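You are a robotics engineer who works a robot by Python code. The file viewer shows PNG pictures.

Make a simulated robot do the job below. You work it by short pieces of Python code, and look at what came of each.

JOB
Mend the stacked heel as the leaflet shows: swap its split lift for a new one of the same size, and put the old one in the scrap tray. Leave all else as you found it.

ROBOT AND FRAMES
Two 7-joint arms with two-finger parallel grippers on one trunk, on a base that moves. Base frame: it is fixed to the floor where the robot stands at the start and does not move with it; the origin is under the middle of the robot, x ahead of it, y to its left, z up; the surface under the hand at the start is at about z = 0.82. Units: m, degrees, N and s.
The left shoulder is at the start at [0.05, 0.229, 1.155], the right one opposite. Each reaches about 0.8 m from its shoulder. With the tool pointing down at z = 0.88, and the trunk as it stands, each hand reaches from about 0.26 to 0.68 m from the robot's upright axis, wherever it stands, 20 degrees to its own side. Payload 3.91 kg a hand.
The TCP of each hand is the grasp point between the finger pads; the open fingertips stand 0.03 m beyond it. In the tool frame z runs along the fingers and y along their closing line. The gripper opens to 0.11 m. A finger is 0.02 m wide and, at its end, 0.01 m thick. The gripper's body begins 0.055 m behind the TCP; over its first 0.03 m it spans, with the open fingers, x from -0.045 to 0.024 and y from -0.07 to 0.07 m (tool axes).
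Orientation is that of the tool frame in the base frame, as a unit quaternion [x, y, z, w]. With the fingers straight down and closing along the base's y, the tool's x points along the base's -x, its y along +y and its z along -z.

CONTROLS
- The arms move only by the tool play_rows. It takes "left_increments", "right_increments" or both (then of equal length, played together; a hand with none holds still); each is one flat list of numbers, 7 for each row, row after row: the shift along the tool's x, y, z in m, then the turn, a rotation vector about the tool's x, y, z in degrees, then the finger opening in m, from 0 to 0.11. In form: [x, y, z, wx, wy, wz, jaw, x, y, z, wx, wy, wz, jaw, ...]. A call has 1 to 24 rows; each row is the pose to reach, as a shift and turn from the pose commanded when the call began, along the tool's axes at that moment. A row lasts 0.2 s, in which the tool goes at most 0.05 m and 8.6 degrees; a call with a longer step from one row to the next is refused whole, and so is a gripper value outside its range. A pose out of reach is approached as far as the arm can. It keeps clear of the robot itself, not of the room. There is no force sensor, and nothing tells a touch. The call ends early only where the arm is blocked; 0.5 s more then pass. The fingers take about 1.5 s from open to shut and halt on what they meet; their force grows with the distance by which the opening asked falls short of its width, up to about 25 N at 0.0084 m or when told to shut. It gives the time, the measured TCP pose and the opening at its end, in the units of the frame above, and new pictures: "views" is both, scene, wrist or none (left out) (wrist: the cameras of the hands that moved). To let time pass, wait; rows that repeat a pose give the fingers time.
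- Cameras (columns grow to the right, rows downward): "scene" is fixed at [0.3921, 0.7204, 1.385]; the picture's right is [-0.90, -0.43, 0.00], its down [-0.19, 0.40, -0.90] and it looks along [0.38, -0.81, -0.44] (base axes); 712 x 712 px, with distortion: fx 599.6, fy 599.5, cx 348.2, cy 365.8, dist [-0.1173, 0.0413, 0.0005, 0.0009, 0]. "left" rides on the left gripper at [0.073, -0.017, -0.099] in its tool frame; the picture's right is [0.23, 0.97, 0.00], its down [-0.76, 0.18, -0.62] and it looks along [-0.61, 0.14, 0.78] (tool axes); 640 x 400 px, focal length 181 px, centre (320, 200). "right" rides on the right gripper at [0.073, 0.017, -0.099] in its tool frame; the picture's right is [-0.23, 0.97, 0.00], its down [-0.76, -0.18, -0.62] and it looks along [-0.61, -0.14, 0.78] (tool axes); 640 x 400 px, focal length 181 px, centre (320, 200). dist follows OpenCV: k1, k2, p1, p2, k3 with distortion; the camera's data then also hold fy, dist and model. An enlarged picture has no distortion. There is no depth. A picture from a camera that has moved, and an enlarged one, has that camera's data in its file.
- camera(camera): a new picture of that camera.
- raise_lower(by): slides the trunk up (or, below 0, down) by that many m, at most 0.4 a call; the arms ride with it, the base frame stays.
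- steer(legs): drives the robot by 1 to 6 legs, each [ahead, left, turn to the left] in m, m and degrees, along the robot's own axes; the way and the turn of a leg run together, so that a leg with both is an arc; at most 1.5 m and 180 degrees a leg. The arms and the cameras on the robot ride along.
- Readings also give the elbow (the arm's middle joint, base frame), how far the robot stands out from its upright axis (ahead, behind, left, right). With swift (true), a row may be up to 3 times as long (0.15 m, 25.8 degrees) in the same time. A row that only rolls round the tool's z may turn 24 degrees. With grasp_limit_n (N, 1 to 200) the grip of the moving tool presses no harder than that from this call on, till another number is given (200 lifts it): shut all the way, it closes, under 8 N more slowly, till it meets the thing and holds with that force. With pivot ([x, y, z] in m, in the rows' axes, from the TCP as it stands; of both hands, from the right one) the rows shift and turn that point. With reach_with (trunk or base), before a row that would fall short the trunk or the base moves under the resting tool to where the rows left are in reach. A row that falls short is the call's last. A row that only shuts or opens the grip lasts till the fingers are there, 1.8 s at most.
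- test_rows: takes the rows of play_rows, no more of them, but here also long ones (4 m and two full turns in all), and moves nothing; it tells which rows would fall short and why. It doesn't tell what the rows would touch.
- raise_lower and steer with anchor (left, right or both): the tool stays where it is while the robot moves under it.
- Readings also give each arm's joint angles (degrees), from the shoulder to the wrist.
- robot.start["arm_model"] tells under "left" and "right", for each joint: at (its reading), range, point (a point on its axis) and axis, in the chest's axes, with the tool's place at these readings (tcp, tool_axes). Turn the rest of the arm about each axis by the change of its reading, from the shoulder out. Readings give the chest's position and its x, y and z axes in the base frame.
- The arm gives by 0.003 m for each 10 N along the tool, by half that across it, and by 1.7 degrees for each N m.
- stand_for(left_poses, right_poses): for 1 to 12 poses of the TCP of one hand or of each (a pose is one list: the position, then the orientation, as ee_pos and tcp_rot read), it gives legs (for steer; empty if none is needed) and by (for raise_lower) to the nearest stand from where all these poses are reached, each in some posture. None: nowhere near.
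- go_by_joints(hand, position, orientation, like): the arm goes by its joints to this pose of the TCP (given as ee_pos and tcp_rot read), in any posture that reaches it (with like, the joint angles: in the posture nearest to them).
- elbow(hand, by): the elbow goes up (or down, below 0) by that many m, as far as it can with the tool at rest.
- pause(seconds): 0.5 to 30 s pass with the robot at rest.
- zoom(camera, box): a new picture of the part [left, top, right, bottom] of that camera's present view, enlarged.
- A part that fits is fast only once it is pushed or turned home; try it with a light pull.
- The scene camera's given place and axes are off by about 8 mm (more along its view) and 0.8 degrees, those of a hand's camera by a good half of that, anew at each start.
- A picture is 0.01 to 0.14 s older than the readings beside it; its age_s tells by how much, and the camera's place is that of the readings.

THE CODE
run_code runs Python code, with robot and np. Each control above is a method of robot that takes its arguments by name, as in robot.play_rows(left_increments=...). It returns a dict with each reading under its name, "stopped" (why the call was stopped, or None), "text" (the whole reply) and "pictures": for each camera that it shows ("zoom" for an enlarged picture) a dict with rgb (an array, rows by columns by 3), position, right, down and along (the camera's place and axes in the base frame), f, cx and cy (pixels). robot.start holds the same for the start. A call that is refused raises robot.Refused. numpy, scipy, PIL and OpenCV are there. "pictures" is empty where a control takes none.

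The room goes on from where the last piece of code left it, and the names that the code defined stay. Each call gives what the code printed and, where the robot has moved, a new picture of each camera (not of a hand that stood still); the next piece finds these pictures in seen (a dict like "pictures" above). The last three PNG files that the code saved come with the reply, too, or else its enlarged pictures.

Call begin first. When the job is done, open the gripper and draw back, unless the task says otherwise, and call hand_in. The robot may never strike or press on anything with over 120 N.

Request:
begin()

```text
The code runs in /workdir/runs/start0.
time_s: 0.0
left_ee_pos: [0.4568, 0.148, 1.172]
left_tcp_rot: [0.0, 1.0, 0.0, 0.0]
left_opening: 0.1099
left_joint angles: [113.1, 33.4, -84.5, 88.9, 109.7, -108.1, 59.5]
left_elbow: [0.2982, 0.3824, 1.2621]
right_ee_pos: [0.4885, -0.3068, 1.1837]
right_tcp_rot: [0.0, 1.0, 0.0, 0.001]
right_opening: 0.1101
right_joint angles: [-32.9, 144.2, 36.4, 79.0, -45.9, 89.2, -158.8]
right_elbow: [0.2045, -0.4015, 1.3617]
trunk travel left (down, up): [-0.375, 0.128]
robot x, y, heading: [-0.0027, 0.0012, -0.0]
stands out: [0.534, 0.295, 0.448, 0.473]
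chest position: [-0.0001, -0.0, 1.1544]
chest axes: [[1.0, 0.0, 0.0], [0.0, 1.0, 0.0], [0.0, 0.0, 1.0]]
at 0 s; pictures: scene, right, left
```

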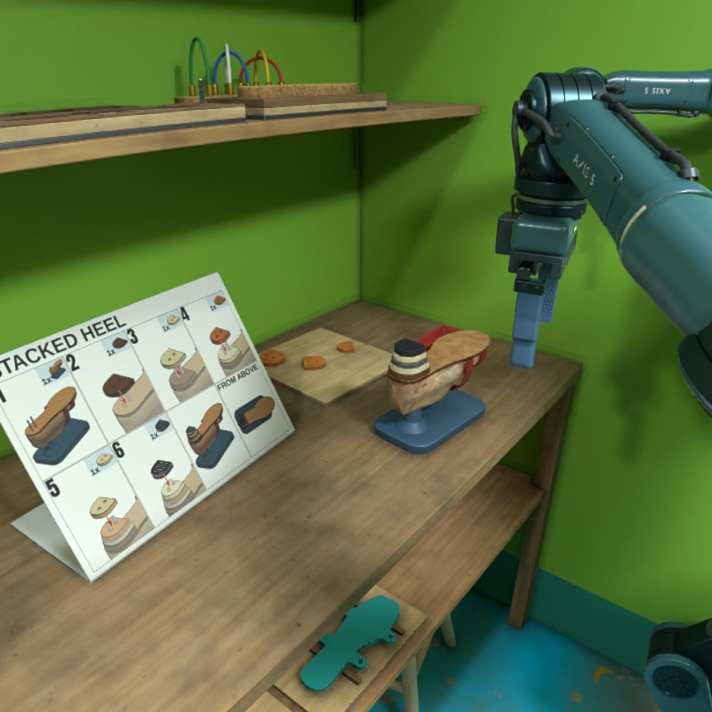

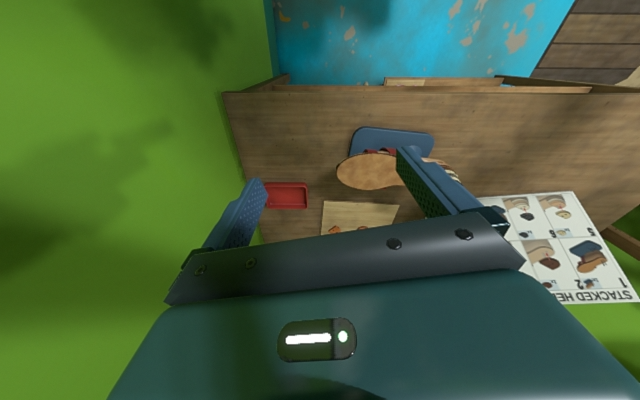

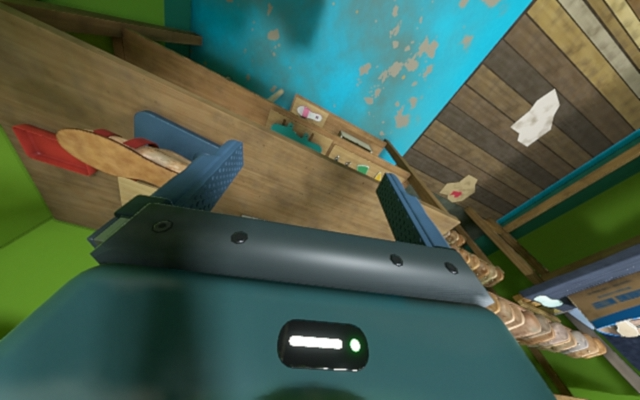

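```python
from PIL import Image
def sv(p,name):
    Image.fromarray(p['rgb']).save(name)
r=robot.zoom(camera='scene',box=[0,270,310,590]); sv(r['pictures']['zoom'],'a.png')
r=robot.zoom(camera='scene',box=[360,310,500,460]); sv(r['pictures']['zoom'],'b.png')
r=robot.zoom(camera='scene',box=[250,300,390,420]); sv(r['pictures']['zoom'],'c.png')
print(r['text'])
print({k:v for k,v in r['pictures']['zoom'].items() if k!='rgb'})
print(robot.start['arm_model'])
```

```text
5.06 times; it has an f, cx and cy of its own
{'position': array([0.3921, 0.7204, 1.385 ]), 'right': array([-0.9035, -0.4287,  0.    ]), 'down': array([-0.189 ,  0.3983, -0.8976]), 'along': array([ 0.3848, -0.8109, -0.4409]), 'f': 3036.1, 'cx': 499.9, 'cy': 385.6, 'age_s': 0.106}
{'left': {'at': [113.09, 33.44, -84.45, 88.85, 109.75, -108.09, 59.55], 'range': [[-66.0, 170.0], [-23.0, 147.0], [-147.0, 147.0], [2.0, 144.0], [-164.0, 164.0], [-115.0, 115.0], [-172.0, 172.0]], 'point': [[0.05, 0.1646, 0.0], [0.05, 0.229, 0.0], [0.1214, 0.2803, 0.0304], [0.2973, 0.3832, 0.1075], [0.3587, 0.3159, 0.1438], [0.457, 0.1488, 0.2071], [0.457, 0.1488, 0.1521]], 'axis': [[0.0, -1.0, 0.0], [-0.3922, 0.0, 0.9199], [-0.7676, -0.5511, -0.3273], [0.4394, -0.0806, -0.8947], [-0.4819, 0.8193, -0.3105], [-0.862, -0.507, 0.0], [0.0, 0.0, 1.0]], 'slides': [False, False, False, False, False, False, False], 'tcp': [0.457, 0.1488, 0.0171], 'tool_axes': [[-1.0, -0.0001, 0.0], [-0.0001, 1.0, 0.0], [0.0, 0.0, -1.0]]}, 'right': {'at': [-32.92, 144.19, 36.43, 79.0, -45.89, 89.23, -158.81], 'range': [[-66.0, 170.0], [-23.0, 147.0], [-147.0, 147.0], [2.0, 144.0], [-164.0, 164.0], [-115.0, 115.0], [-172.0, 172.0]], 'point': [[0.05, -0.1646, 0.0], [0.05, -0.229, 0.0], [0.091, -0.2834, 0.0633], [0.2039, -0.4007, 0.2081], [0.2988, -0.3794, 0.2208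], [0.489, -0.3058, 0.2181], [0.489, -0.3058, 0.1631]], 'axis': [[0.0, -1.0, 0.0], [-0.8394, 0.0, 0.5435], [0.4408, -0.5851, 0.6807], [-0.2426, 0.6525, 0.7179], [0.9325, 0.361, -0.0131], [-0.361, 0.9326, -0.0001], [0.0004, 0.0, -1.0]], 'slides': [False, False, False, False, False, False, False], 'tcp': [0.4891, -0.3058, 0.0281], 'tool_axes': [[-1.0, 0.0005, -0.0004], [0.0005, 1.0, 0.0], [0.0004, 0.0, -1.0]]}}
at 0 s; pictures: a.png, b.png, c.png
```

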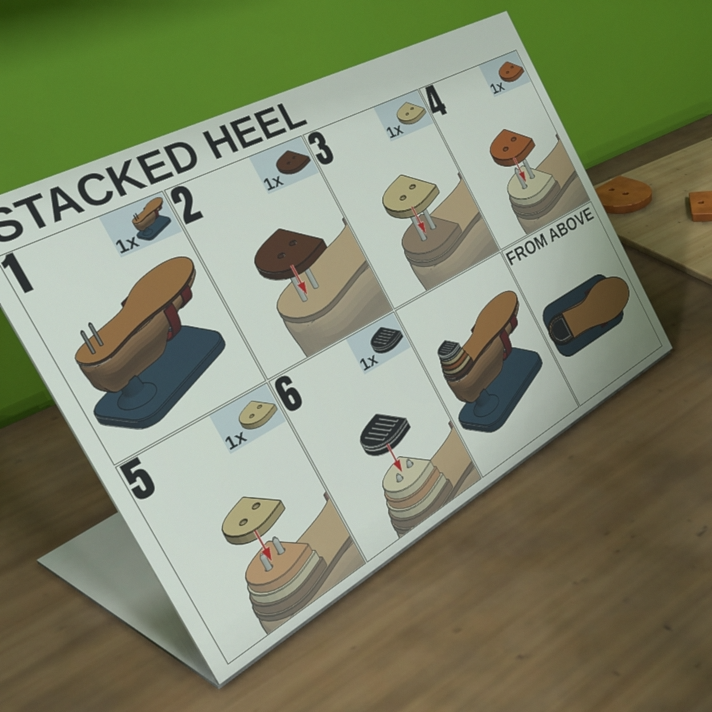

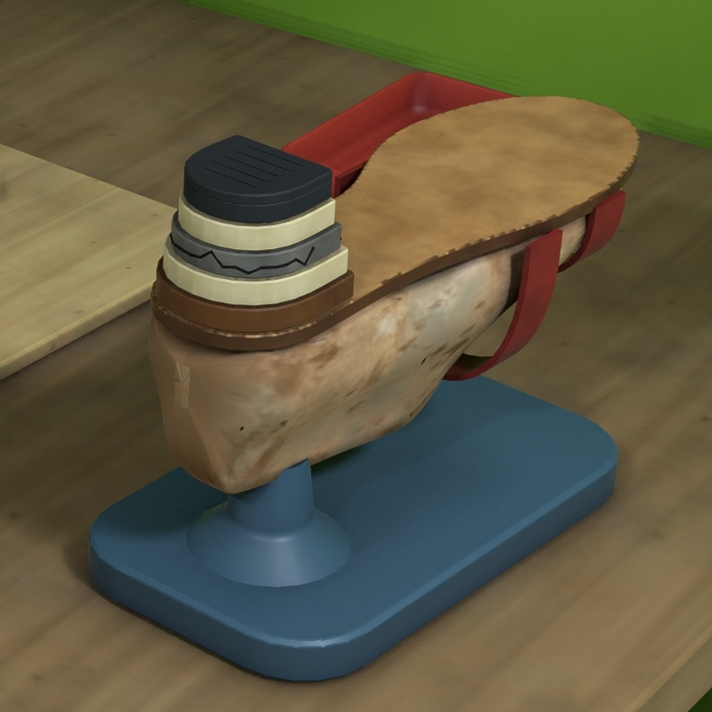

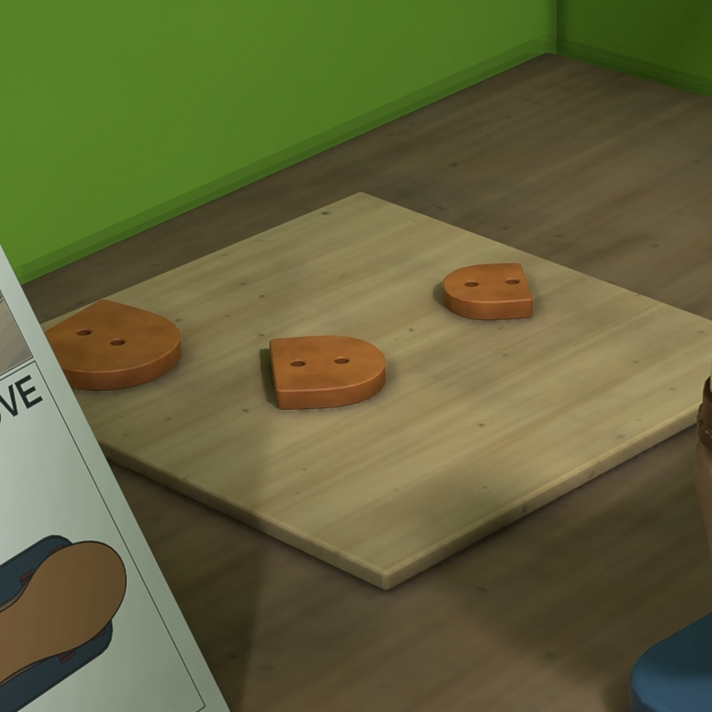

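```python
r=robot.zoom(camera='scene',box=[70,430,210,570]); sv(r['pictures']['zoom'],'a.png')
r=robot.zoom(camera='scene',box=[150,285,290,425]); sv(r['pictures']['zoom'],'b.png')
r=robot.zoom(camera='scene',box=[375,325,445,395]); sv(r['pictures']['zoom'],'c.png'); zheel=r['pictures']['zoom']
print(r['text'])
print({k:v for k,v in r['pictures']['zoom'].items() if k!='rgb'})
print({k:v for k,v in robot.start.items() if k not in('pictures','arm_model','text')})
for k,p in robot.start['pictures'].items(): print(k,{k:v for k,v in p.items() if k!='rgb'})
```

```text
10.12 times; it has an f, cx and cy of its own
{'position': array([0.3921, 0.7204, 1.385 ]), 'right': array([-0.9035, -0.4287,  0.    ]), 'down': array([-0.189 ,  0.3983, -0.8976]), 'along': array([ 0.3848, -0.8109, -0.4409]), 'f': 6068.3, 'cx': -271.3, 'cy': 415.2, 'age_s': 0.106}
{'stopped': None, 'time_s': 0.0, 'left_ee_pos': [0.4568, 0.148, 1.172], 'left_tcp_rot': [0.0, 1.0, 0.0, 0.0], 'left_opening': 0.1099, 'left_joint angles': [113.1, 33.4, -84.5, 88.9, 109.7, -108.1, 59.5], 'left_elbow': [0.2982, 0.3824, 1.2621], 'right_ee_pos': [0.4885, -0.3068, 1.1837], 'right_tcp_rot': [0.0, 1.0, 0.0, 0.001], 'right_opening': 0.1101, 'right_joint angles': [-32.9, 144.2, 36.4, 79.0, -45.9, 89.2, -158.8], 'right_elbow': [0.2045, -0.4015, 1.3617], 'trunk travel left (down, up)': [-0.375, 0.128], 'robot x, y, heading': [-0.0027, 0.0012, -0.0], 'stands out': [0.534, 0.295, 0.448, 0.473], 'chest position': [-0.0001, -0.0, 1.1544], 'chest axes': [[1.0, 0.0, 0.0], [0.0, 1.0, 0.0], [0.0, 0.0, 1.0]]}
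scene {'position': array([0.3921, 0.7204, 1.385 ]), 'right': array([-0.9035, -0.4287,  0.    ]), 'down': array([-0.189 ,  0.3983, -0.8976]), 'along': array([ 0.3848, -0.8109, -0.4409]), 'f': 599.6, 'cx': 348.2, 'cy': 365.8, 'fy': 599.5, 'dist': array([-0.1173,  0.0413,  0.0005,  0.0009,  0.    ]), 'model': 'radial', 'age_s': 0.106}
right {'position': array([ 0.4167, -0.2883,  1.282 ]), 'right': array([ 0.2282,  0.9736, -0.001 ]), 'down': array([ 0.7609, -0.1778,  0.624 ]), 'along': array([ 0.6075, -0.1432, -0.7814]), 'f': 180.8, 'cx': 320.0, 'cy': 200.0, 'age_s': 0.087}
left {'position': array([0.3837, 0.1327, 1.2709]), 'right': array([-2.277e-01,  9.737e-01, -1.000e-04]), 'down': array([0.7613, 0.1781, 0.6235]), 'along': array([ 0.6071,  0.1419, -0.7819]), 'f': 180.8, 'cx': 320.0, 'cy': 200.0, 'age_s': 0.117}
at 0 s; pictures: a.png, b.png, c.png
```

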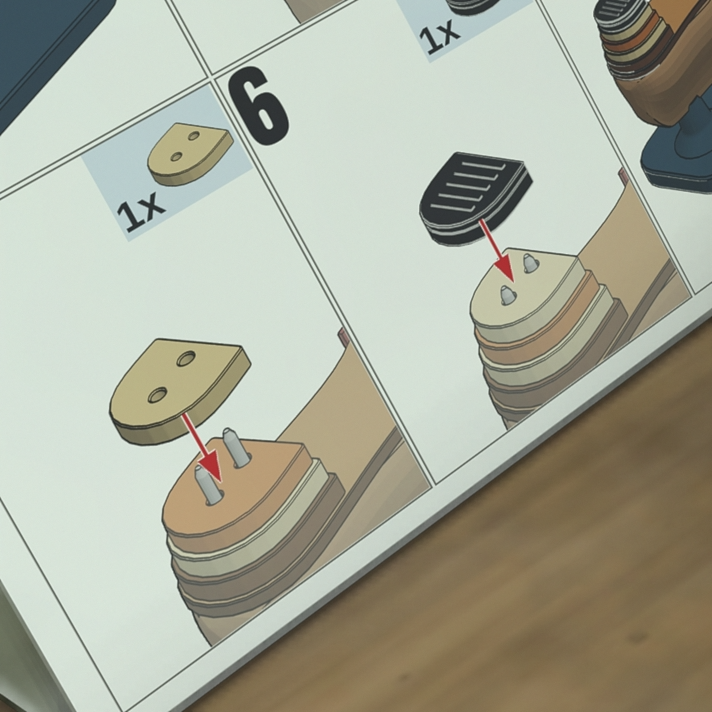

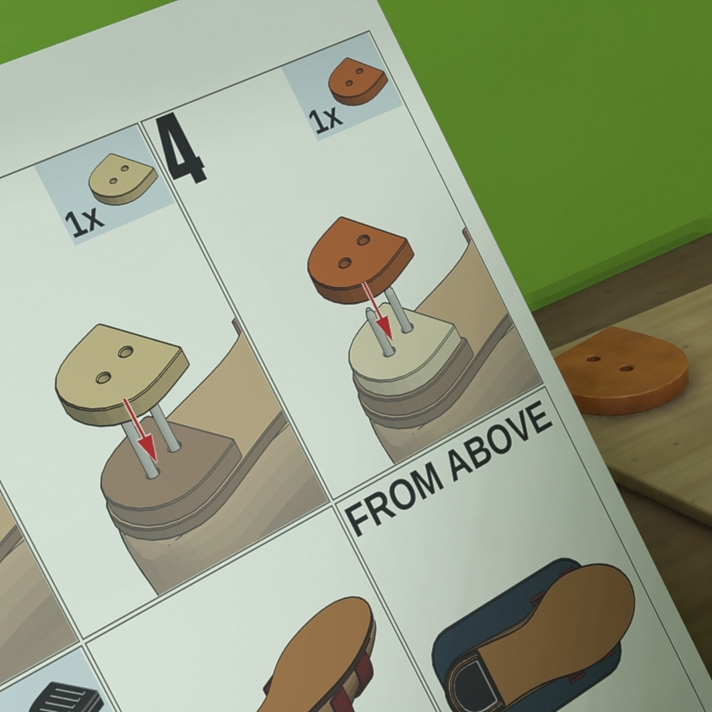

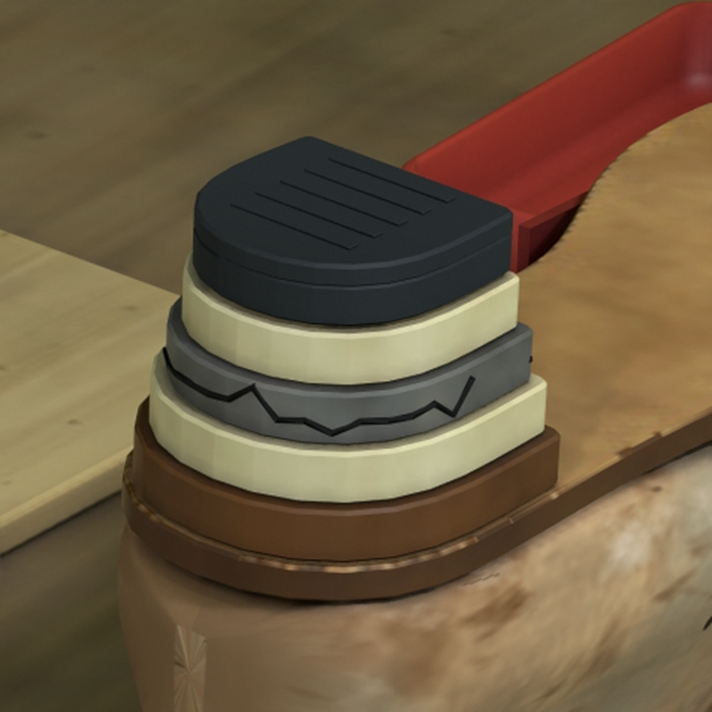

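```python
import cv2
from scipy.spatial.transform import Rotation as Rot
np.set_printoptions(precision=4,suppress=True)
def ray(p,u,v):
    if 'dist' in p and p['dist'] is not None:
        K=np.array([[p['f'],0,p['cx']],[0,p.get('fy',p['f']),p['cy']],[0,0,1]])
        x,y=cv2.undistortPoints(np.array([[[u,v]]],float),K,np.array(p['dist']))[0,0]
    else:
        x,y=(u-p['cx'])/p['f'],(v-p['cy'])/p['f']
    d=p['along']+x*p['right']+y*p['down']
    return np.array(p['position']),d/np.linalg.norm(d)
def onz(p,u,v,z):
    o,d=ray(p,u,v); return o+d*(z-o[2])/d[2]
def proj(p,X):
    X=np.atleast_2d(X)-p['position']
    x=X@p['right']/(X@p['along']); y=X@p['down']/(X@p['along'])
    if 'dist' in p:
        k1,k2,p1,p2,k3=p['dist']; r2=x*x+y*y; s=1+k1*r2+k2*r2*r2
        x,y=x*s+2*p1*x*y+p2*(r2+2*x*x), y*s+p1*(r2+2*y*y)+2*p2*x*y
    return np.stack([p['cx']+p['f']*x,p['cy']+p['f']*y],1)
def tri(*rays):
    A=np.zeros((3,3));b=np.zeros(3)
    for o,d in rays:
        M=np.eye(3)-np.outer(d,d);A+=M;b+=M@o
    X=np.linalg.solve(A,b)
    return X,[np.linalg.norm(np.cross(X-o,d)) for o,d in rays]
S=robot.start['pictures']['scene'];R0=robot.start['pictures']['right'];L0=robot.start['pictures']['left']
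for n,(u,v) in dict(big=(272,357),mid=(314,361),small=(346,345),bc1=(326,404),bc2=(321,327),tab_corner=(582,364),tab_back=(360,300),base1=(421,452),base2=(485,413),base3=(375,434),leaf1=(90,582),leaf2=(295,431),tray=(441,326)).items():
    print(n,onz(S,u,v,0.82))
for n,(u,v) in dict(tray=(283,195),b1=(323,201),b2=(399,204),corner=(222,93),lf=(573,191)).items():
    print(n,onz(R0,u,v,0.82))
r=robot.zoom(camera='right',box=[240,100,480,250]); sv(r['pictures']['zoom'],'a.png'); zr=r['pictures']['zoom']
r=robot.zoom(camera='left',box=[0,80,240,230]); sv(r['pictures']['zoom'],'b.png'); zl=r['pictures']['zoom']
for z in (0.95,0.97,1.0,1.02): print(onz(zheel,350,200,z))
```

```text
big [ 1.0561 -0.2865  0.82  ]
mid [ 0.9625 -0.3083  0.82  ]
small [ 0.9363 -0.4146  0.82  ]
bc1 [ 0.8529 -0.1525  0.82  ]
bc2 [ 1.0388 -0.486   0.82  ]
tab_corner [ 0.4272 -0.5462  0.82  ]
tab_back [ 1.0323 -0.7046  0.82  ]
base1 [ 0.6372 -0.0776  0.82  ]
base2 [ 0.5714 -0.2482  0.82  ]
base3 [ 0.7279 -0.0959  0.82  ]
leaf1 [0.9145 0.378  0.82  ]
leaf2 [ 0.8583 -0.0445  0.82  ]
tray [ 0.7733 -0.6197  0.82  ]
tray [ 0.729  -0.4836  0.82  ]
b1 [ 0.7822 -0.3643  0.82  ]
b2 [ 0.8522 -0.1209  0.82  ]
corner [ 0.4302 -0.5155  0.82  ]
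lf [0.9213 0.4088 0.82  ]
[ 0.7101 -0.2036  0.95  ]
[ 0.6954 -0.1611  0.97  ]
[ 0.6735 -0.0974  1.    ]
[ 0.6589 -0.0549  1.02  ]
at 0 s; pictures: a.png, b.png
```

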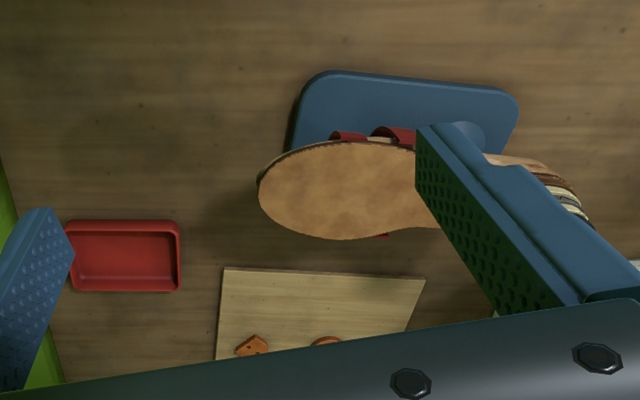

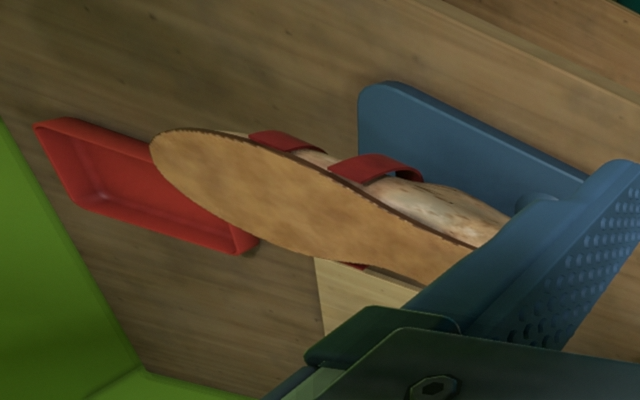

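```python
def Rdown(yaw):  # yaw 0: closing along base y, camera toward -x
    return Rot.from_euler('z',yaw,degrees=True)*Rot.from_quat([0,1,0,0])
a=onz(R0,222,93,0.82);b=onz(R0,630,94,0.82);print(a,b,np.degrees(np.arctan2(*(b-a)[[0,1]])))
a=onz(S,582,364,0.82);b=onz(S,240,700,0.82);print(a,b,np.degrees(np.arctan2(*(b-a)[[0,1]])))
th=np.radians(-13.2);N=np.array([np.cos(th),np.sin(th),0]);T=np.array([-np.sin(th),np.cos(th),0])
def nt(X): return np.array([X@N,X@T,X[2]])
def W(n,t,z): return n*N+t*T+np.array([0,0,z])
o,d=ray(S,480,108)
for t in(-0.45,-0.40,-0.3): print('shelf',nt(o+d*(t-o@T)/(d@T)))
o,d=ray(S,0,160)
for z in(1.2,1.23,1.26): print('shelf',nt(o+d*(z-o[2])/(d[2])))
def P(p,yaw): return list(map(float,p))+list(map(float,Rdown(yaw).as_quat()))
for poses in ([P((0.68,-0.11,1.05),-13),P((0.9625,-0.308,0.86),-13),P((0.73,-0.48,0.9),-13)],[P((0.68,-0.11,1.05),-13),P((1.05,-0.29,0.86),-13)],[P((0.9625,-0.308,0.86),-13)]):
    try:
        r=robot.stand_for(right_poses=poses);print(r['text'])
    except Exception as e: print(e)
    try:
        r=robot.stand_for(left_poses=poses);print('L',r['text'])
    except Exception as e: print(e)
```

```text
[ 0.4302 -0.5155  0.82  ] [0.6389 0.3673 0.82  ] 13.305334777882335
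[ 0.4272 -0.5462  0.82  ] [0.6539 0.4265 0.82  ] 13.116685294962549
shelf [ 0.8473 -0.45    1.3297]
shelf [ 0.8219 -0.4     1.3319]
shelf [ 0.7711 -0.3     1.3364]
shelf [2.0276 0.0833 1.2   ]
shelf [1.734  0.1981 1.23  ]
shelf [1.4405 0.3128 1.26  ]
legs: [[0.225, -0.15, 0.0], [0.0, 0.0, 60.0]]
by: -0.1
L legs: [[0.225, -0.15, 0.0], [0.0, 0.0, -90.0]]
by: -0.1
legs: None
by: None
L legs: None
by: None
legs: [[0.225, -0.15, 0.0], [0.0, 0.0, 60.0]]
by: -0.1
L legs: [[0.225, -0.15, 0.0], [0.0, 0.0, -90.0]]
by: -0.1
at 0 s; pictures: scene
```

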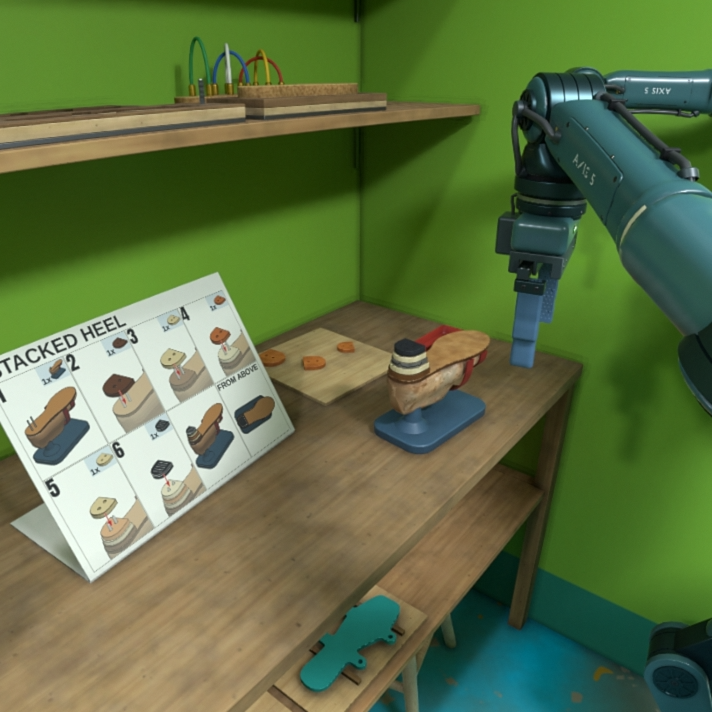

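```python
last=robot.start
cmd={}
def meas(h,r=None):
    r=r or last
    return np.array(r[h+'_ee_pos']),Rot.from_quat(r[h+'_tcp_rot'])
def sync(h):
    p,R=meas(h); cmd[h]=[p,R,cmd[h][2] if h in cmd else 0.11]
sync('left');sync('right')
def rows_for(h,wps,step=0.04,astep=7.0):
    p0,R0_,j0=cmd[h]; rows=[]; pp,Rp=p0,R0_
    for (p,R,j) in wps:
        dv=(Rp.inv()*R).as_rotvec()
        n=max(1,int(np.ceil(np.linalg.norm(p-pp)/step-1e-6)),int(np.ceil(np.degrees(np.linalg.norm(dv))/astep-1e-6)))
        for i in range(1,n+1):
            rows.append((pp+(p-pp)*i/n,Rp*Rot.from_rotvec(dv*i/n),j))
        pp,Rp=p,R
    return rows
def flat(h,rows):
    p0,R0_,_=cmd[h];out=[]
    for p,R,j in rows:
        out+=list(R0_.inv().apply(p-p0))+list((R0_.inv()*R).as_rotvec(degrees=True))+[j]
    return [float(x) for x in out]
def status(h):
    p,R=meas(h);e=p-cmd[h][0];er=(R*cmd[h][1].inv()).as_rotvec(degrees=True)
    print(h,'pos',p,'ntz',nt(p),'err mm',np.round(e*1000,1),'deg',np.round(er,2),'open',last[h+'_opening'],'elb ntz',np.round(nt(np.array(last[h+'_elbow'])),3),'J',last[h+'_joint angles'],'chest z',last['chest position'][2])
def go(h,p=None,R=None,j=None,step=0.04,astep=7.0,hold=0,views=None,quiet=False,**kw):
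    global last
    p=cmd[h][0] if p is None else np.array(p,float); R=cmd[h][1] if R is None else R; j=cmd[h][2] if j is None else j
    rows=rows_for(h,[(p,R,j)],step,astep)+[(p,R,j)]*hold
    while rows:
        ch,rows=rows[:24],rows[24:]
        a={h+'_increments':flat(h,ch)}
        if views and not rows:a['views']=views
        last=robot.play_rows(**a,**kw)
        cmd[h]=list(ch[-1])
        if last['stopped']:
            print('STOPPED',last['stopped']);print(last['text']);status(h);sync(h);return False
    if not quiet: status(h)
    return True
def test(h,wps):
    r=robot.test_rows(**{h+'_increments':flat(h,wps)});print(r['text']);return r
def zoomat(cam,X,half,name=None,pic=None):
    p=pic or robot.camera(camera=cam)['pictures'][cam]
    u,v=proj(p,X)[0];H,Wd=p['rgb'].shape[:2];hw=half;hh=half*H/Wd
    u=min(max(u,hw),Wd-hw);v=min(max(v,hh),H-hh)
    z=robot.zoom(camera=cam,box=[int(round(u-hw)),int(round(v-hh)),int(round(u+hw)),int(round(v+hh))])['pictures']['zoom']
    if name: sv(z,name)
    return z
test('right',[(np.array([0.62,-0.15,1.15]),Rdown(-13),0.11)])
go('right',[0.62,-0.15,1.15],Rdown(-13))
```

```text
right hand would fall short: row 1 (row 1: joint 1, 2 at its end (1 is at the shoulder); short by 0.121 m and 7.0 degrees; another posture of the arm reaches the last pose; with reach_with the robot looks for a place from which the rows are in reach)
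right pos [ 0.5438 -0.2403  1.1686] ntz [ 0.5843 -0.1098  1.1686] err mm [-76.2 -90.3  18.6] deg [-0.01 -0.11  7.16] open 0.1101 elb ntz [ 0.378 -0.308  1.264] J [-65.6, 146.7, 86.6, 65.5, -75.4, 107.3, -140.4] chest z 1.1534
at 1 s; pictures: scene, right
```

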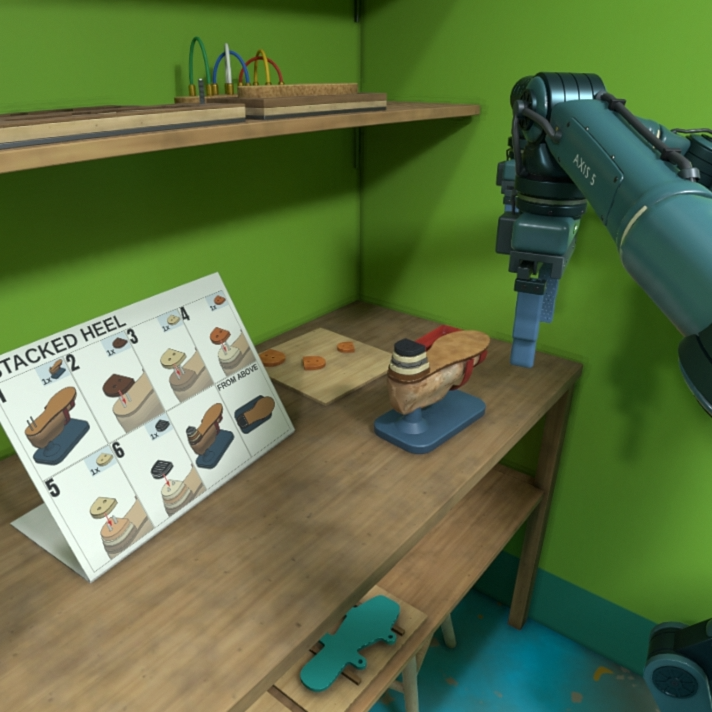

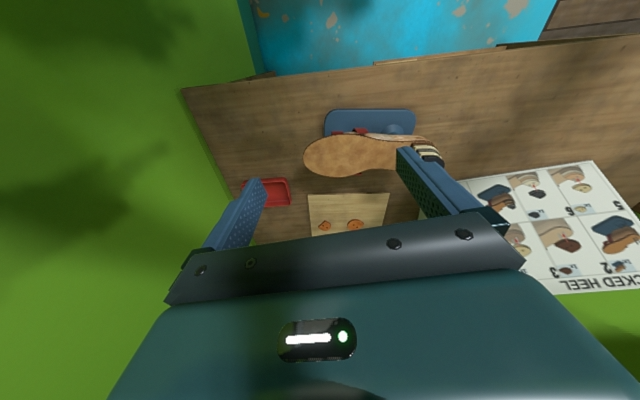

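```python
print(last['text']); print(last.keys())
sync('right')
AM=robot.start['arm_model']
def fk(h,q,allpts=False):
    m=AM[h];Rm=np.eye(3);t=np.zeros(3);pts=[]
    for i in range(7):
        ax=np.array(m['axis'][i]);ax=ax/np.linalg.norm(ax);pt=np.array(m['point'][i])
        pts.append(Rm@pt+t)
        Ri=Rot.from_rotvec(ax*np.radians(q[i]-m['at'][i])).as_matrix()
        t=Rm@(pt-Ri@pt)+t;Rm=Rm@Ri
    p=Rm@np.array(m['tcp'])+t;Rt=Rm@np.array(m['tool_axes']).T
    return (p,Rt,np.array(pts)) if allpts else (p,Rt)
print(fk('right',last['right_joint angles']),last['chest position'])
R1=seen['right']
z=robot.zoom(camera='right',box=[280,95,480,240])['pictures']['zoom'];sv(z,'a.png');zr1=z
print(z['rgb'].shape)
```

```text
time_s: 1.4
left_ee_pos: [0.4567, 0.148, 1.1722]
left_tcp_rot: [0.0, 1.0, 0.0, 0.0]
left_opening: 0.1099
left_joint angles: [113.2, 33.4, -84.4, 88.7, 109.8, -108.3, 59.5]
left_elbow: [0.2973, 0.3819, 1.2592]
right_ee_pos: [0.5438, -0.2403, 1.1686]
right_tcp_rot: [0.051, 0.999, 0.0, 0.001]
right_opening: 0.1101
right_joint angles: [-65.6, 146.7, 86.6, 65.5, -75.4, 107.3, -140.4]
right_elbow: [0.2978, -0.3861, 1.2639]
right hand out of reach, approached as far as the arm can: row 3 (row 3: joint 1, 2 at its end (1 is at the shoulder); short by 0.016 m and 1.0 degrees)
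right joints allow a turn about the tool's z of: [310.0, -30.0]
trunk travel left (down, up): [-0.375, 0.128]
robot x, y, heading: [-0.0027, 0.0012, -0.0]
stands out: [0.591, 0.295, 0.448, 0.445]
chest position: [-0.0001, -0.0003, 1.1534]
chest axes: [[1.0, 0.0, 0.0001], [0.0, 1.0, -0.0001], [-0.0001, 0.0001, 1.0]]
dict_keys(['stopped', 'text', 'time_s', 'left_ee_pos', 'left_tcp_rot', 'left_opening', 'left_joint angles', 'left_elbow', 'right_ee_pos', 'right_tcp_rot', 'right_opening', 'right_joint angles', 'right_elbow', 'right hand out of reach, approached as far as the arm can', "right joints allow a turn about the tool's z of", 'trunk travel left (down, up)', 'robot x, y, heading', 'stands out', 'chest position', 'chest axes', 'pictures'])
(array([ 0.5443, -0.2401,  0.0153]), array([[-0.9949,  0.1008,  0.0036],
       [ 0.1008,  0.9949, -0.0004],
       [-0.0036, -0.0001, -1.    ]])) [-0.0001, -0.0003, 1.1534]
(400, 640, 3)
at 1 s; pictures: a.png
```

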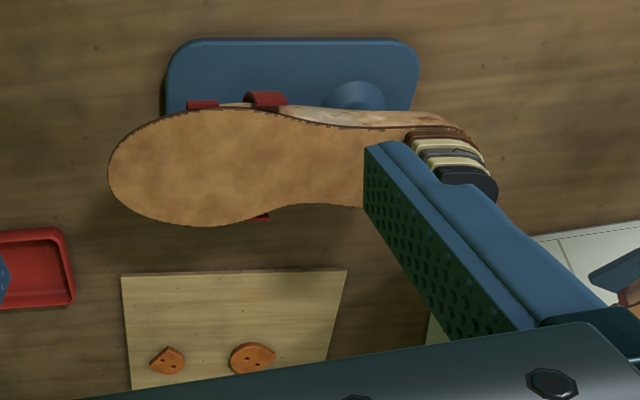

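```python
_go=go
def go(h,p=None,R=None,j=None,step=0.04,astep=7.0,hold=0,views=None,quiet=False,**kw):
    global last
    p=cmd[h][0] if p is None else np.array(p,float); R=cmd[h][1] if R is None else R; j=cmd[h][2] if j is None else j
    rows=rows_for(h,[(p,R,j)],step,astep)+[(p,R,j)]*hold
    while rows:
        ch,rows=rows[:24],rows[24:]
        a={h+'_increments':flat(h,ch)}
        if views and not rows:a['views']=views
        last=robot.play_rows(**a,**kw)
        cmd[h]=list(ch[-1])
        short=[k for k in last if 'out of reach' in k]
        if last['stopped'] or short:
            print('STOPPED',last['stopped'],[(k,last[k]) for k in short]);status(h);sync(h);raise RuntimeError('stopped')
    if not quiet: status(h)
    return True
X,e=tri(ray(zheel,513,212),ray(zr1,441,177));print(X,nt(X),e)
zb=robot.zoom(camera='scene',box=[250,300,390,420])['pictures']['zoom']
for a,b in (((297,363),(252,363)),((341,361),(246,358)),((471,284),(171,365)),((512,281),(166,357)),((387,573),(347,270))):
    X,e=tri(ray(zb,*a),ray(zr1,*b));print(X,nt(X),e)
test('left',[(cmd['left'][0],Rdown(100),0.11)]);test('left',[(cmd['left'][0],Rdown(-100),0.11)])
test('left',[(cmd['left'][0],Rdown(170),0.11)])
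```

```text
[ 0.648  -0.0996  1.0021] [0.6536 0.051  1.0021] [np.float64(0.00019488723410478138), np.float64(0.00019488723410476794)]
[ 0.9407 -0.2468  0.8484] [ 0.9722 -0.0255  0.8484] [np.float64(0.002323244197997224), np.float64(0.002323244197996849)]
[ 0.9238 -0.2515  0.852 ] [ 0.9568 -0.0339  0.852 ] [np.float64(0.0009666458113459354), np.float64(0.0009666458113457723)]
[ 0.9079 -0.3407  0.852 ] [ 0.9617 -0.1244  0.852 ] [np.float64(0.002010795063685526), np.float64(0.002010795063685527)]
[ 0.8883 -0.3408  0.8568] [ 0.9427 -0.1289  0.8568] [np.float64(0.00240373483956012), np.float64(0.0024037348395603477)]
[ 0.8365 -0.1222  0.8418] [0.8423 0.0721 0.8418] [np.float64(0.0005595458789929802), np.float64(0.0005595458789928075)]
every row is in reach
every row is in reach
left hand would fall short: row 1 (row 1: joint 3, 7 at its end (1 is at the shoulder); short by 0.001 m and 30.0 degrees; another posture of the arm reaches the last pose; with reach_with the robot looks for a place from which the rows are in reach)
at 1 s; pictures: scene, 021_zoom.png
```

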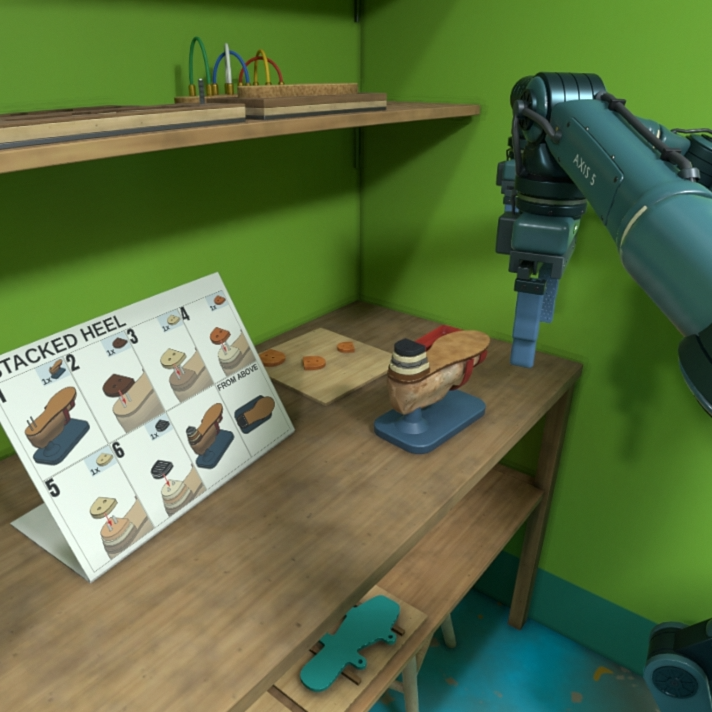

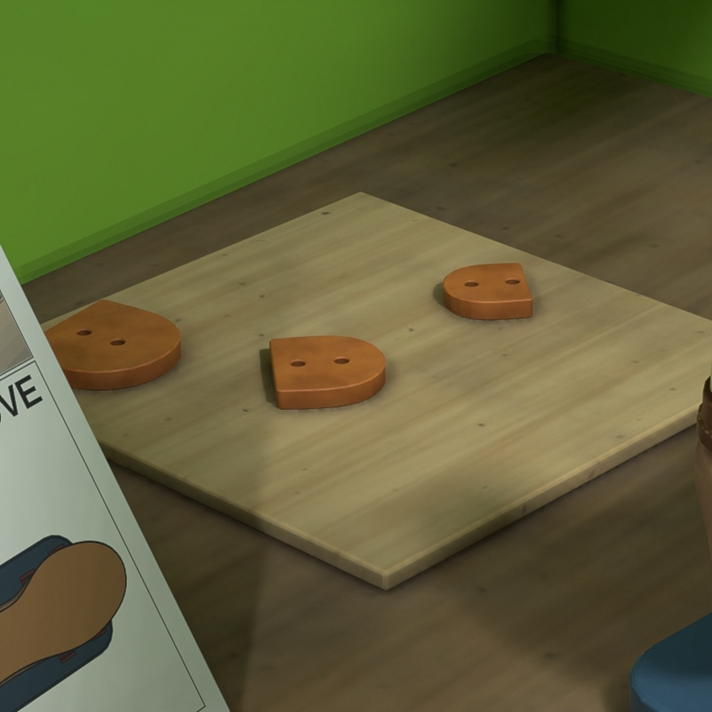

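```python
go('left',R=Rdown(120),astep=20,views='wrist')
print(last['stands out'])
```

```text
left pos [0.4579 0.1486 1.1722] ntz [0.4119 0.2492 1.1722] err mm [1.1 0.6 0.2] deg [-0.08  0.31  0.16] open 0.1099 elb ntz [0.172 0.424 1.328] J [130.9, 31.3, -110.2, 88.4, 124.2, -94.4, 172.3] chest z 1.1538
[0.591, 0.295, 0.445, 0.446]
at 3 s; pictures: scene, left
```

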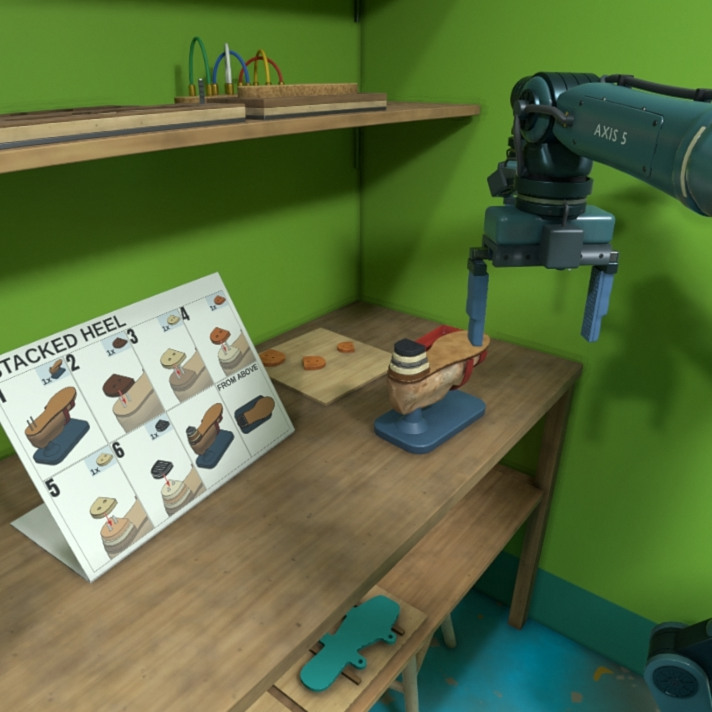

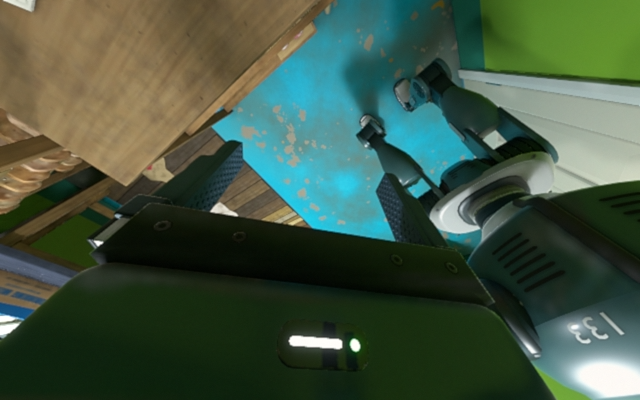

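```python
L1=seen['left']
z=robot.zoom(camera='left',box=[320,40,600,260])['pictures']['zoom'];sv(z,'a.png')
for uv in((368,120),(400,95)):
    for zz in (0.0,0.08): print(uv,onz(L1,*uv,zz))
for uv in((470,60),(455,0),(300,35),(215,125)): print(uv,nt(onz(L1,*uv,0)))
def stand(poses):
    r=robot.stand_for(right_poses=poses);print(r['legs'],r['by'])
stand([P(W(0.675,0.075,1.1),77),P(W(0.965,-0.03,0.87),-13),P(W(0.8,-0.29,0.9),-13)])
stand([P(W(0.675,0.075,1.1),77),P(W(1.0,-0.03,0.87),-13)])
stand([P(W(0.675,0.075,1.1),77),P(W(1.04,0.02,0.87),-13)])
stand([P(W(0.9,0.2,0.87),-13)])
stand([P(W(0.96,0.2,0.87),-13)])
```

```text
(368, 120) [0.0406 0.1197 0.    ]
(368, 120) [0.0701 0.1182 0.08  ]
(400, 95) [ 0.0147 -0.1046  0.    ]
(400, 95) [ 0.0458 -0.092   0.08  ]
(470, 60) [-0.0089 -0.4782  0.    ]
(455, 0) [ 0.2849 -0.4449  0.    ]
(300, 35) [0.5947 0.248  0.    ]
(215, 125) [0.5532 0.9999 0.    ]
[[0.225, -0.15, 0.0], [0.0, 0.0, 60.0]] 0.0
[[0.225, -0.15, 0.0], [0.0, 0.0, 60.0]] -0.1
[[0.225, -0.075, 0.0], [0.0, 0.0, 60.0]] -0.1
[[0.3, 0.225, 0.0], [0.0, 0.0, 30.0]] 0.0
[[0.3, 0.225, 0.0], [0.0, 0.0, 60.0]] -0.1
at 3 s; pictures: scene, a.png
```

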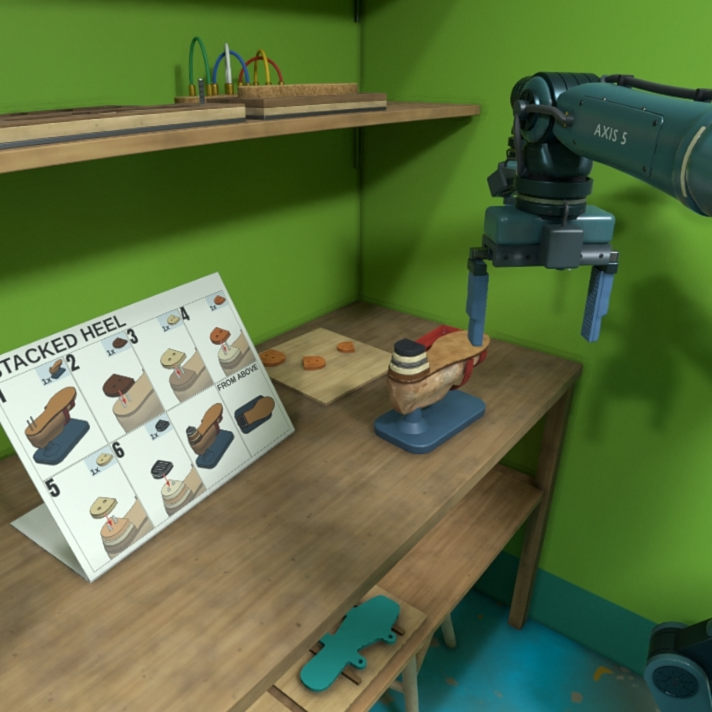

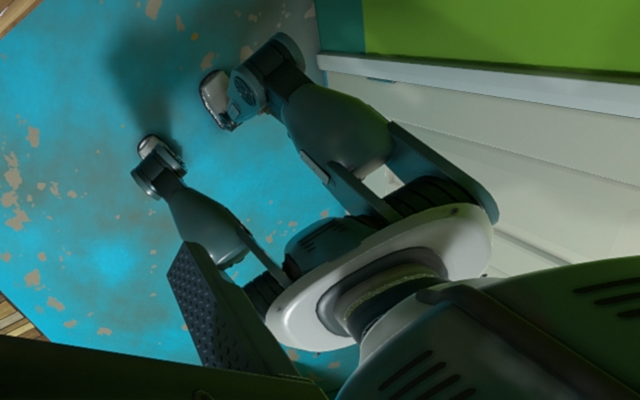

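```python
from scipy.optimize import least_squares
print('knee',tri(ray(S,685,672),ray(z,150,180)),tri(ray(S,685,672),ray(z,248,92)))
def ik(h,p,R,q0,wreg=0.002):
    rg=np.array(AM[h]['range']);mid=rg.mean(1);hw=(rg[:,1]-rg[:,0])/2
    def f(q):
        pp,RR=fk(h,q)
        return np.r_[(pp-p)*10,Rot.from_matrix(RR@R.T).as_rotvec()*2,wreg*10*((q-mid)/hw)**3]
    s=least_squares(f,np.clip(q0,rg[:,0]+.1,rg[:,1]-.1),bounds=(rg[:,0],rg[:,1]),x_scale=50,max_nfev=40)
    q=s.x;err=np.linalg.norm(s.fun[:3])/10
    return q,err,np.min(np.minimum(q-rg[:,0],rg[:,1]-q))
def inchest(st,p,R):
    n,t,hd,cz=st;c=W(n,t,cz);Rc=Rot.from_euler('z',hd,degrees=True)
    return Rc.inv().apply(p-c),(Rc.inv()*R).as_matrix(),c,Rc
def show(st,tg,q0):
    print('stance',st)
    for nm,p,yaw in tg:
        pc,Rc_,c,Rc=inchest(st,p,Rdown(yaw))
        q,e,m=ik('right',pc,Rc_,np.array(q0,float))
        el=Rc.apply(fk('right',q,True)[2][3])+c
        print('  ',nm,yaw,np.round(q),'err %.4f marg %.0f'%(e,m),'elb',np.round(nt(el),2))
q0=[100,40,80,90,-100,-90,0]
q0b=[100,40,-80,90,100,-90,0]
for q in (q0,q0b,[100,40,80,90,80,90,0],[100,40,-80,90,-80,90,0]):
    show((0.2,0.15,0,1.2),[('heel',W(0.675,0.075,1.02),-13)],q)
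```

```text
knee (array([0.2414, 0.1382, 0.7352]), [np.float64(0.02777846406543212), np.float64(0.02777846406543211)]) (array([ 0.1566, -0.0884,  0.4976]), [np.float64(0.008820671259056738), np.float64(0.008820671259056733)])
stance (0.2, 0.15, 0, 1.2)
   heel -13 [ 128.  -23.  147.   95. -124.  -68.  -30.] err 0.0536 marg 0 elb [0.51 0.1  1.37]
stance (0.2, 0.15, 0, 1.2)
   heel -13 [ 98.  45. -99. 106.  95. -86.  74.] err 0.0000 marg 29 elb [ 0.57 -0.21  1.23]
stance (0.2, 0.15, 0, 1.2)
   heel -13 [128. -23. 147.  95.  56.  68. 150.] err 0.0535 marg 0 elb [0.51 0.1  1.37]
stance (0.2, 0.15, 0, 1.2)
   heel -13 [ 100.   44. -101.  106.  -84.   84. -106.] err 0.0000 marg 31 elb [ 0.57 -0.21  1.24]
at 3 s; pictures: none, as the robot has not moved
```

```python
print([nt(onz(zb,*uv,0.85)) for uv in ((297,363),(341,361),(271,338),(276,392))])
print('tray',[nt(onz(zr,*uv,0.85)) for uv in ((66,221),(180,221),(180,292),(75,292))])
tg=[('heel',W(0.675,0.075,1.01),77),('heelup',W(0.675,0.075,1.1),77),('spare',W(0.965,-0.03,0.872),195),('spareup',W(0.965,-0.03,0.98),195),('spareL',W(0.965,-0.03,0.872),105),('tray',W(0.79,-0.28,0.89),77),('park',W(0.87,0.0,0.872),77)]
for st in [(0.24,0.1,25,1.2),(0.24,0.15,20,1.2),(0.24,0.0,40,1.2),(0.24,0.2,10,1.17),(0.24,0.05,35,1.154)]:
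    show(st,tg,[98,45,-99,106,95,-86,0])
```

```text
[array([ 0.9739, -0.0254,  0.85  ]), array([ 0.9611, -0.0379,  0.85  ]), array([ 0.9982, -0.0363,  0.85  ]), array([ 0.9626, -0.0004,  0.85  ])]
tray [array([ 0.7544, -0.343 ,  0.85  ]), array([ 0.7543, -0.2214,  0.85  ]), array([ 0.8554, -0.2258,  0.85  ]), array([ 0.8555, -0.3515,  0.85  ])]
stance (0.24, 0.1, 25, 1.2)
   heel 77 [ 88.  77. -88. 132.  90. -90.   4.] err 0.0000 marg 12 elb [ 0.68 -0.23  1.2 ]
   heelup 77 [111.  75. -93. 129. 105. -99.   4.] err 0.0000 marg 15 elb [ 0.68 -0.22  1.24]
   spare 195 [  73.   63.  -91.   59.   90.  -71. -172.] err 0.0058 marg 0 elb [ 0.7  -0.17  1.15]
   spareup 195 [  87.   67.  -92.   64.   90.  -85. -172.] err 0.0035 marg 0 elb [ 0.7  -0.18  1.19]
   spareL 105 [ 64.  61. -74.  54.  84. -77. -88.] err 0.0000 marg 38 elb [ 0.7  -0.16  1.13]
   tray 77 [ 47. 110. -88.  92. 106. -52. -75.] err 0.0000 marg 37 elb [ 0.55 -0.32  1.26]
   park 77 [ 57.  72. -73.  86.  81. -75. -38.] err 0.0000 marg 40 elb [ 0.68 -0.22  1.14]
stance (0.24, 0.15, 20, 1.2)
   heel 77 [ 86.  79. -85. 133.  90. -91.  -4.] err 0.0000 marg 11 elb [ 0.64 -0.22  1.2 ]
   heelup 77 [ 110.   77.  -92.  130.  105. -101.   -3.] err 0.0000 marg 14 elb [ 0.64 -0.22  1.23]
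   spare 195 [  77.   61.  -98.   59.   90.  -69. -172.] err 0.0125 marg 0 elb [ 0.69 -0.14  1.16]
   spareup 195 [  90.   65.  -97.   64.   90.  -83. -172.] err 0.0110 marg 0 elb [ 0.68 -0.16  1.2 ]
   spareL 105 [ 66.  56. -74.  47.  83. -78. -95.] err 0.0000 marg 37 elb [ 0.69 -0.13  1.13]
   tray 77 [ 45. 105. -83.  84. 107. -55. -83.] err 0.0000 marg 42 elb [ 0.54 -0.29  1.24]
   park 77 [ 59.  70. -74.  83.  81. -75. -44.] err 0.0000 marg 40 elb [ 0.65 -0.19  1.14]
stance (0.24, 0.0, 40, 1.2)
   heel 77 [ 85.  80. -84. 133.  90. -91.  16.] err 0.0000 marg 11 elb [ 0.74 -0.22  1.2 ]
   heelup 77 [ 109.   78.  -91.  130.  105. -101.   16.] err 0.0000 marg 14 elb [ 0.74 -0.21  1.23]
   spare 195 [  56.   76.  -73.   66.   89.  -73. -166.] err 0.0000 marg 6 elb [ 0.74 -0.21  1.15]
   spareup 195 [  74.   81.  -77.   72.   88.  -87. -164.] err 0.0000 marg 8 elb [ 0.74 -0.22  1.19]
   spareL 105 [ 51.  75. -66.  66.  87. -74. -76.] err 0.0000 marg 41 elb [ 0.74 -0.21  1.15]
   tray 77 [ 42. 123. -97. 105. 109. -38. -66.] err 0.0000 marg 24 elb [ 0.61 -0.34  1.31]
   park 77 [ 41.  82. -61.  93.  83. -71. -27.] err 0.0000 marg 44 elb [ 0.72 -0.24  1.16]
stance (0.24, 0.2, 10, 1.17)
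   heel 77 [ 98.  73. -93. 127.  95. -92. -12.] err 0.0000 marg 17 elb [ 0.59 -0.21  1.19]
   heelup 77 [ 118.   70.  -97.  122.  109. -101.  -13.] err 0.0000 marg 14 elb [ 0.59 -0.21  1.23]
   spare 195 [  85.   51. -104.   56.   90.  -69. -172.] err 0.0220 marg 0 elb [ 0.66 -0.12  1.15]
   spareup 195 [  95.   54. -100.   59.   90.  -83. -172.] err 0.0222 marg 0 elb [ 0.65 -0.13  1.18]
   spareL 105 [  74.   41.  -75.   30.   80.  -82. -107.] err 0.0000 marg 28 elb [ 0.67 -0.07  1.11]
   tray 77 [ 31.  94. -53.  73. 100. -70. -88.] err 0.0000 marg 45 elb [ 0.51 -0.27  1.18]
   park 77 [ 71.  61. -82.  76.  83. -80. -52.] err 0.0000 marg 35 elb [ 0.63 -0.17  1.12]
stance (0.24, 0.05, 35, 1.154)
   heel 77 [ 95.  82. -85. 134.  98. -97.  11.] err 0.0000 marg 10 elb [ 0.71 -0.22  1.16]
   heelup 77 [ 119.   77.  -91.  128.  112. -107.   12.] err 0.0000 marg 8 elb [ 0.72 -0.21  1.2 ]
   spare 195 [  64.   76.  -74.   67.   88.  -79. -170.] err 0.0000 marg 2 elb [ 0.72 -0.2   1.12]
   spareup 195 [  88.   79.  -85.   70.   88.  -93. -169.] err 0.0000 marg 3 elb [ 0.72 -0.21  1.15]
   spareL 105 [ 63.  76. -72.  67.  87. -80. -80.] err 0.0000 marg 35 elb [ 0.72 -0.2   1.12]
   tray 77 [ 54. 126. -93. 102. 106. -54. -72.] err 0.0000 marg 21 elb [ 0.55 -0.34  1.25]
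   park 77 [ 49.  85. -63.  95.  85. -77. -32.] err 0.0000 marg 38 elb [ 0.7  -0.24  1.13]
at 3 s; pictures: none, as the robot has not moved
```

```python
go('left',R=Rdown(10),astep=20)
test('left',[(np.array([0.30,0.33,0.97]),Rdown(10),0.11)])
go('left',[0.34,0.30,1.1],Rdown(10))
go('left',[0.30,0.33,0.97],Rdown(10))
go('right',[0.45,-0.29,1.18],Rdown(0))
print(last['stands out'])
def base_to(n,t,hd):
    global last
    x,y,h=last['robot x, y, heading'];d=W(n,t,0)[:2]-np.array([x,y]);c,s=np.cos(np.radians(h)),np.sin(np.radians(h))
    legs=[]
    if np.linalg.norm(d)>0.004: legs.append([float(c*d[0]+s*d[1]),float(-s*d[0]+c*d[1]),0.0])
    if abs(hd-h)>0.5: legs.append([0.0,0.0,float(hd-h)])
    last=robot.steer(legs=legs);print(last['stopped'],last['robot x, y, heading'],nt(np.array(last['chest position'])),last['stands out'])
    sync('left');sync('right')
base_to(0.0,0.2,20)
status('right');status('left')
```

```text
left pos [0.4575 0.1487 1.1717] ntz [0.4115 0.2492 1.1717] err mm [ 0.7  0.7 -0.3] deg [ 0.11  0.01 -0.37] open 0.1099 elb ntz [0.19  0.437 1.285] J [120.2, 33.5, -94.6, 88.8, 115.1, -102.5, 66.7] chest z 1.155
every row is in reach
left pos [0.3397 0.3007 1.099 ] ntz [0.2621 0.3703 1.099 ] err mm [-0.3  0.7 -1. ] deg [ 0.02 -0.23 -0.13] open 0.1099 elb ntz [0.023 0.536 1.21 ] J [120.0, 72.5, -95.6, 122.8, 110.3, -104.1, 62.3] chest z 1.1551
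left pos [0.2987 0.3321 0.9698] ntz [0.215  0.3915 0.9698] err mm [-1.3  2.1 -0.2] deg [ 0.    0.   -0.13] open 0.1099 elb ntz [-0.045  0.542  1.158] J [104.6, 87.9, -103.6, 135.3, 91.0, -90.3, 57.2] chest z 1.1551
STOPPED stopped in row 3 (right hand): the arm was blocked; the commanded pose is now the measured one []
right pos [ 0.4642 -0.2805  1.1787] ntz [ 0.516  -0.1671  1.1787] err mm [14.2  9.5 -1.3] deg [-0.11 -0.11 -0.34] open 0.1101 elb ntz [ 0.324 -0.382  1.288] J [-51.8, 131.8, 73.6, 87.3, -65.6, 103.8, -141.1] chest z 1.1556
Traceback (most recent call last):
  File "code12", line 6, in <module>
    go('right',[0.45,-0.29,1.18],Rdown(0))
    ~~^^^^^^^^^^^^^^^^^^^^^^^^^^^^^^^^^^^^
  File "code7", line 15, in go
    print('STOPPED',last['stopped'],[(k,last[k]) for k in short]);status(h);sync(h);raise RuntimeError('stopped')
                                                                                    ^^^^^^^^^^^^^^^^^^^^^^^^^^^^^
RuntimeError: stopped
at 9 s; pictures: scene, right, left
```

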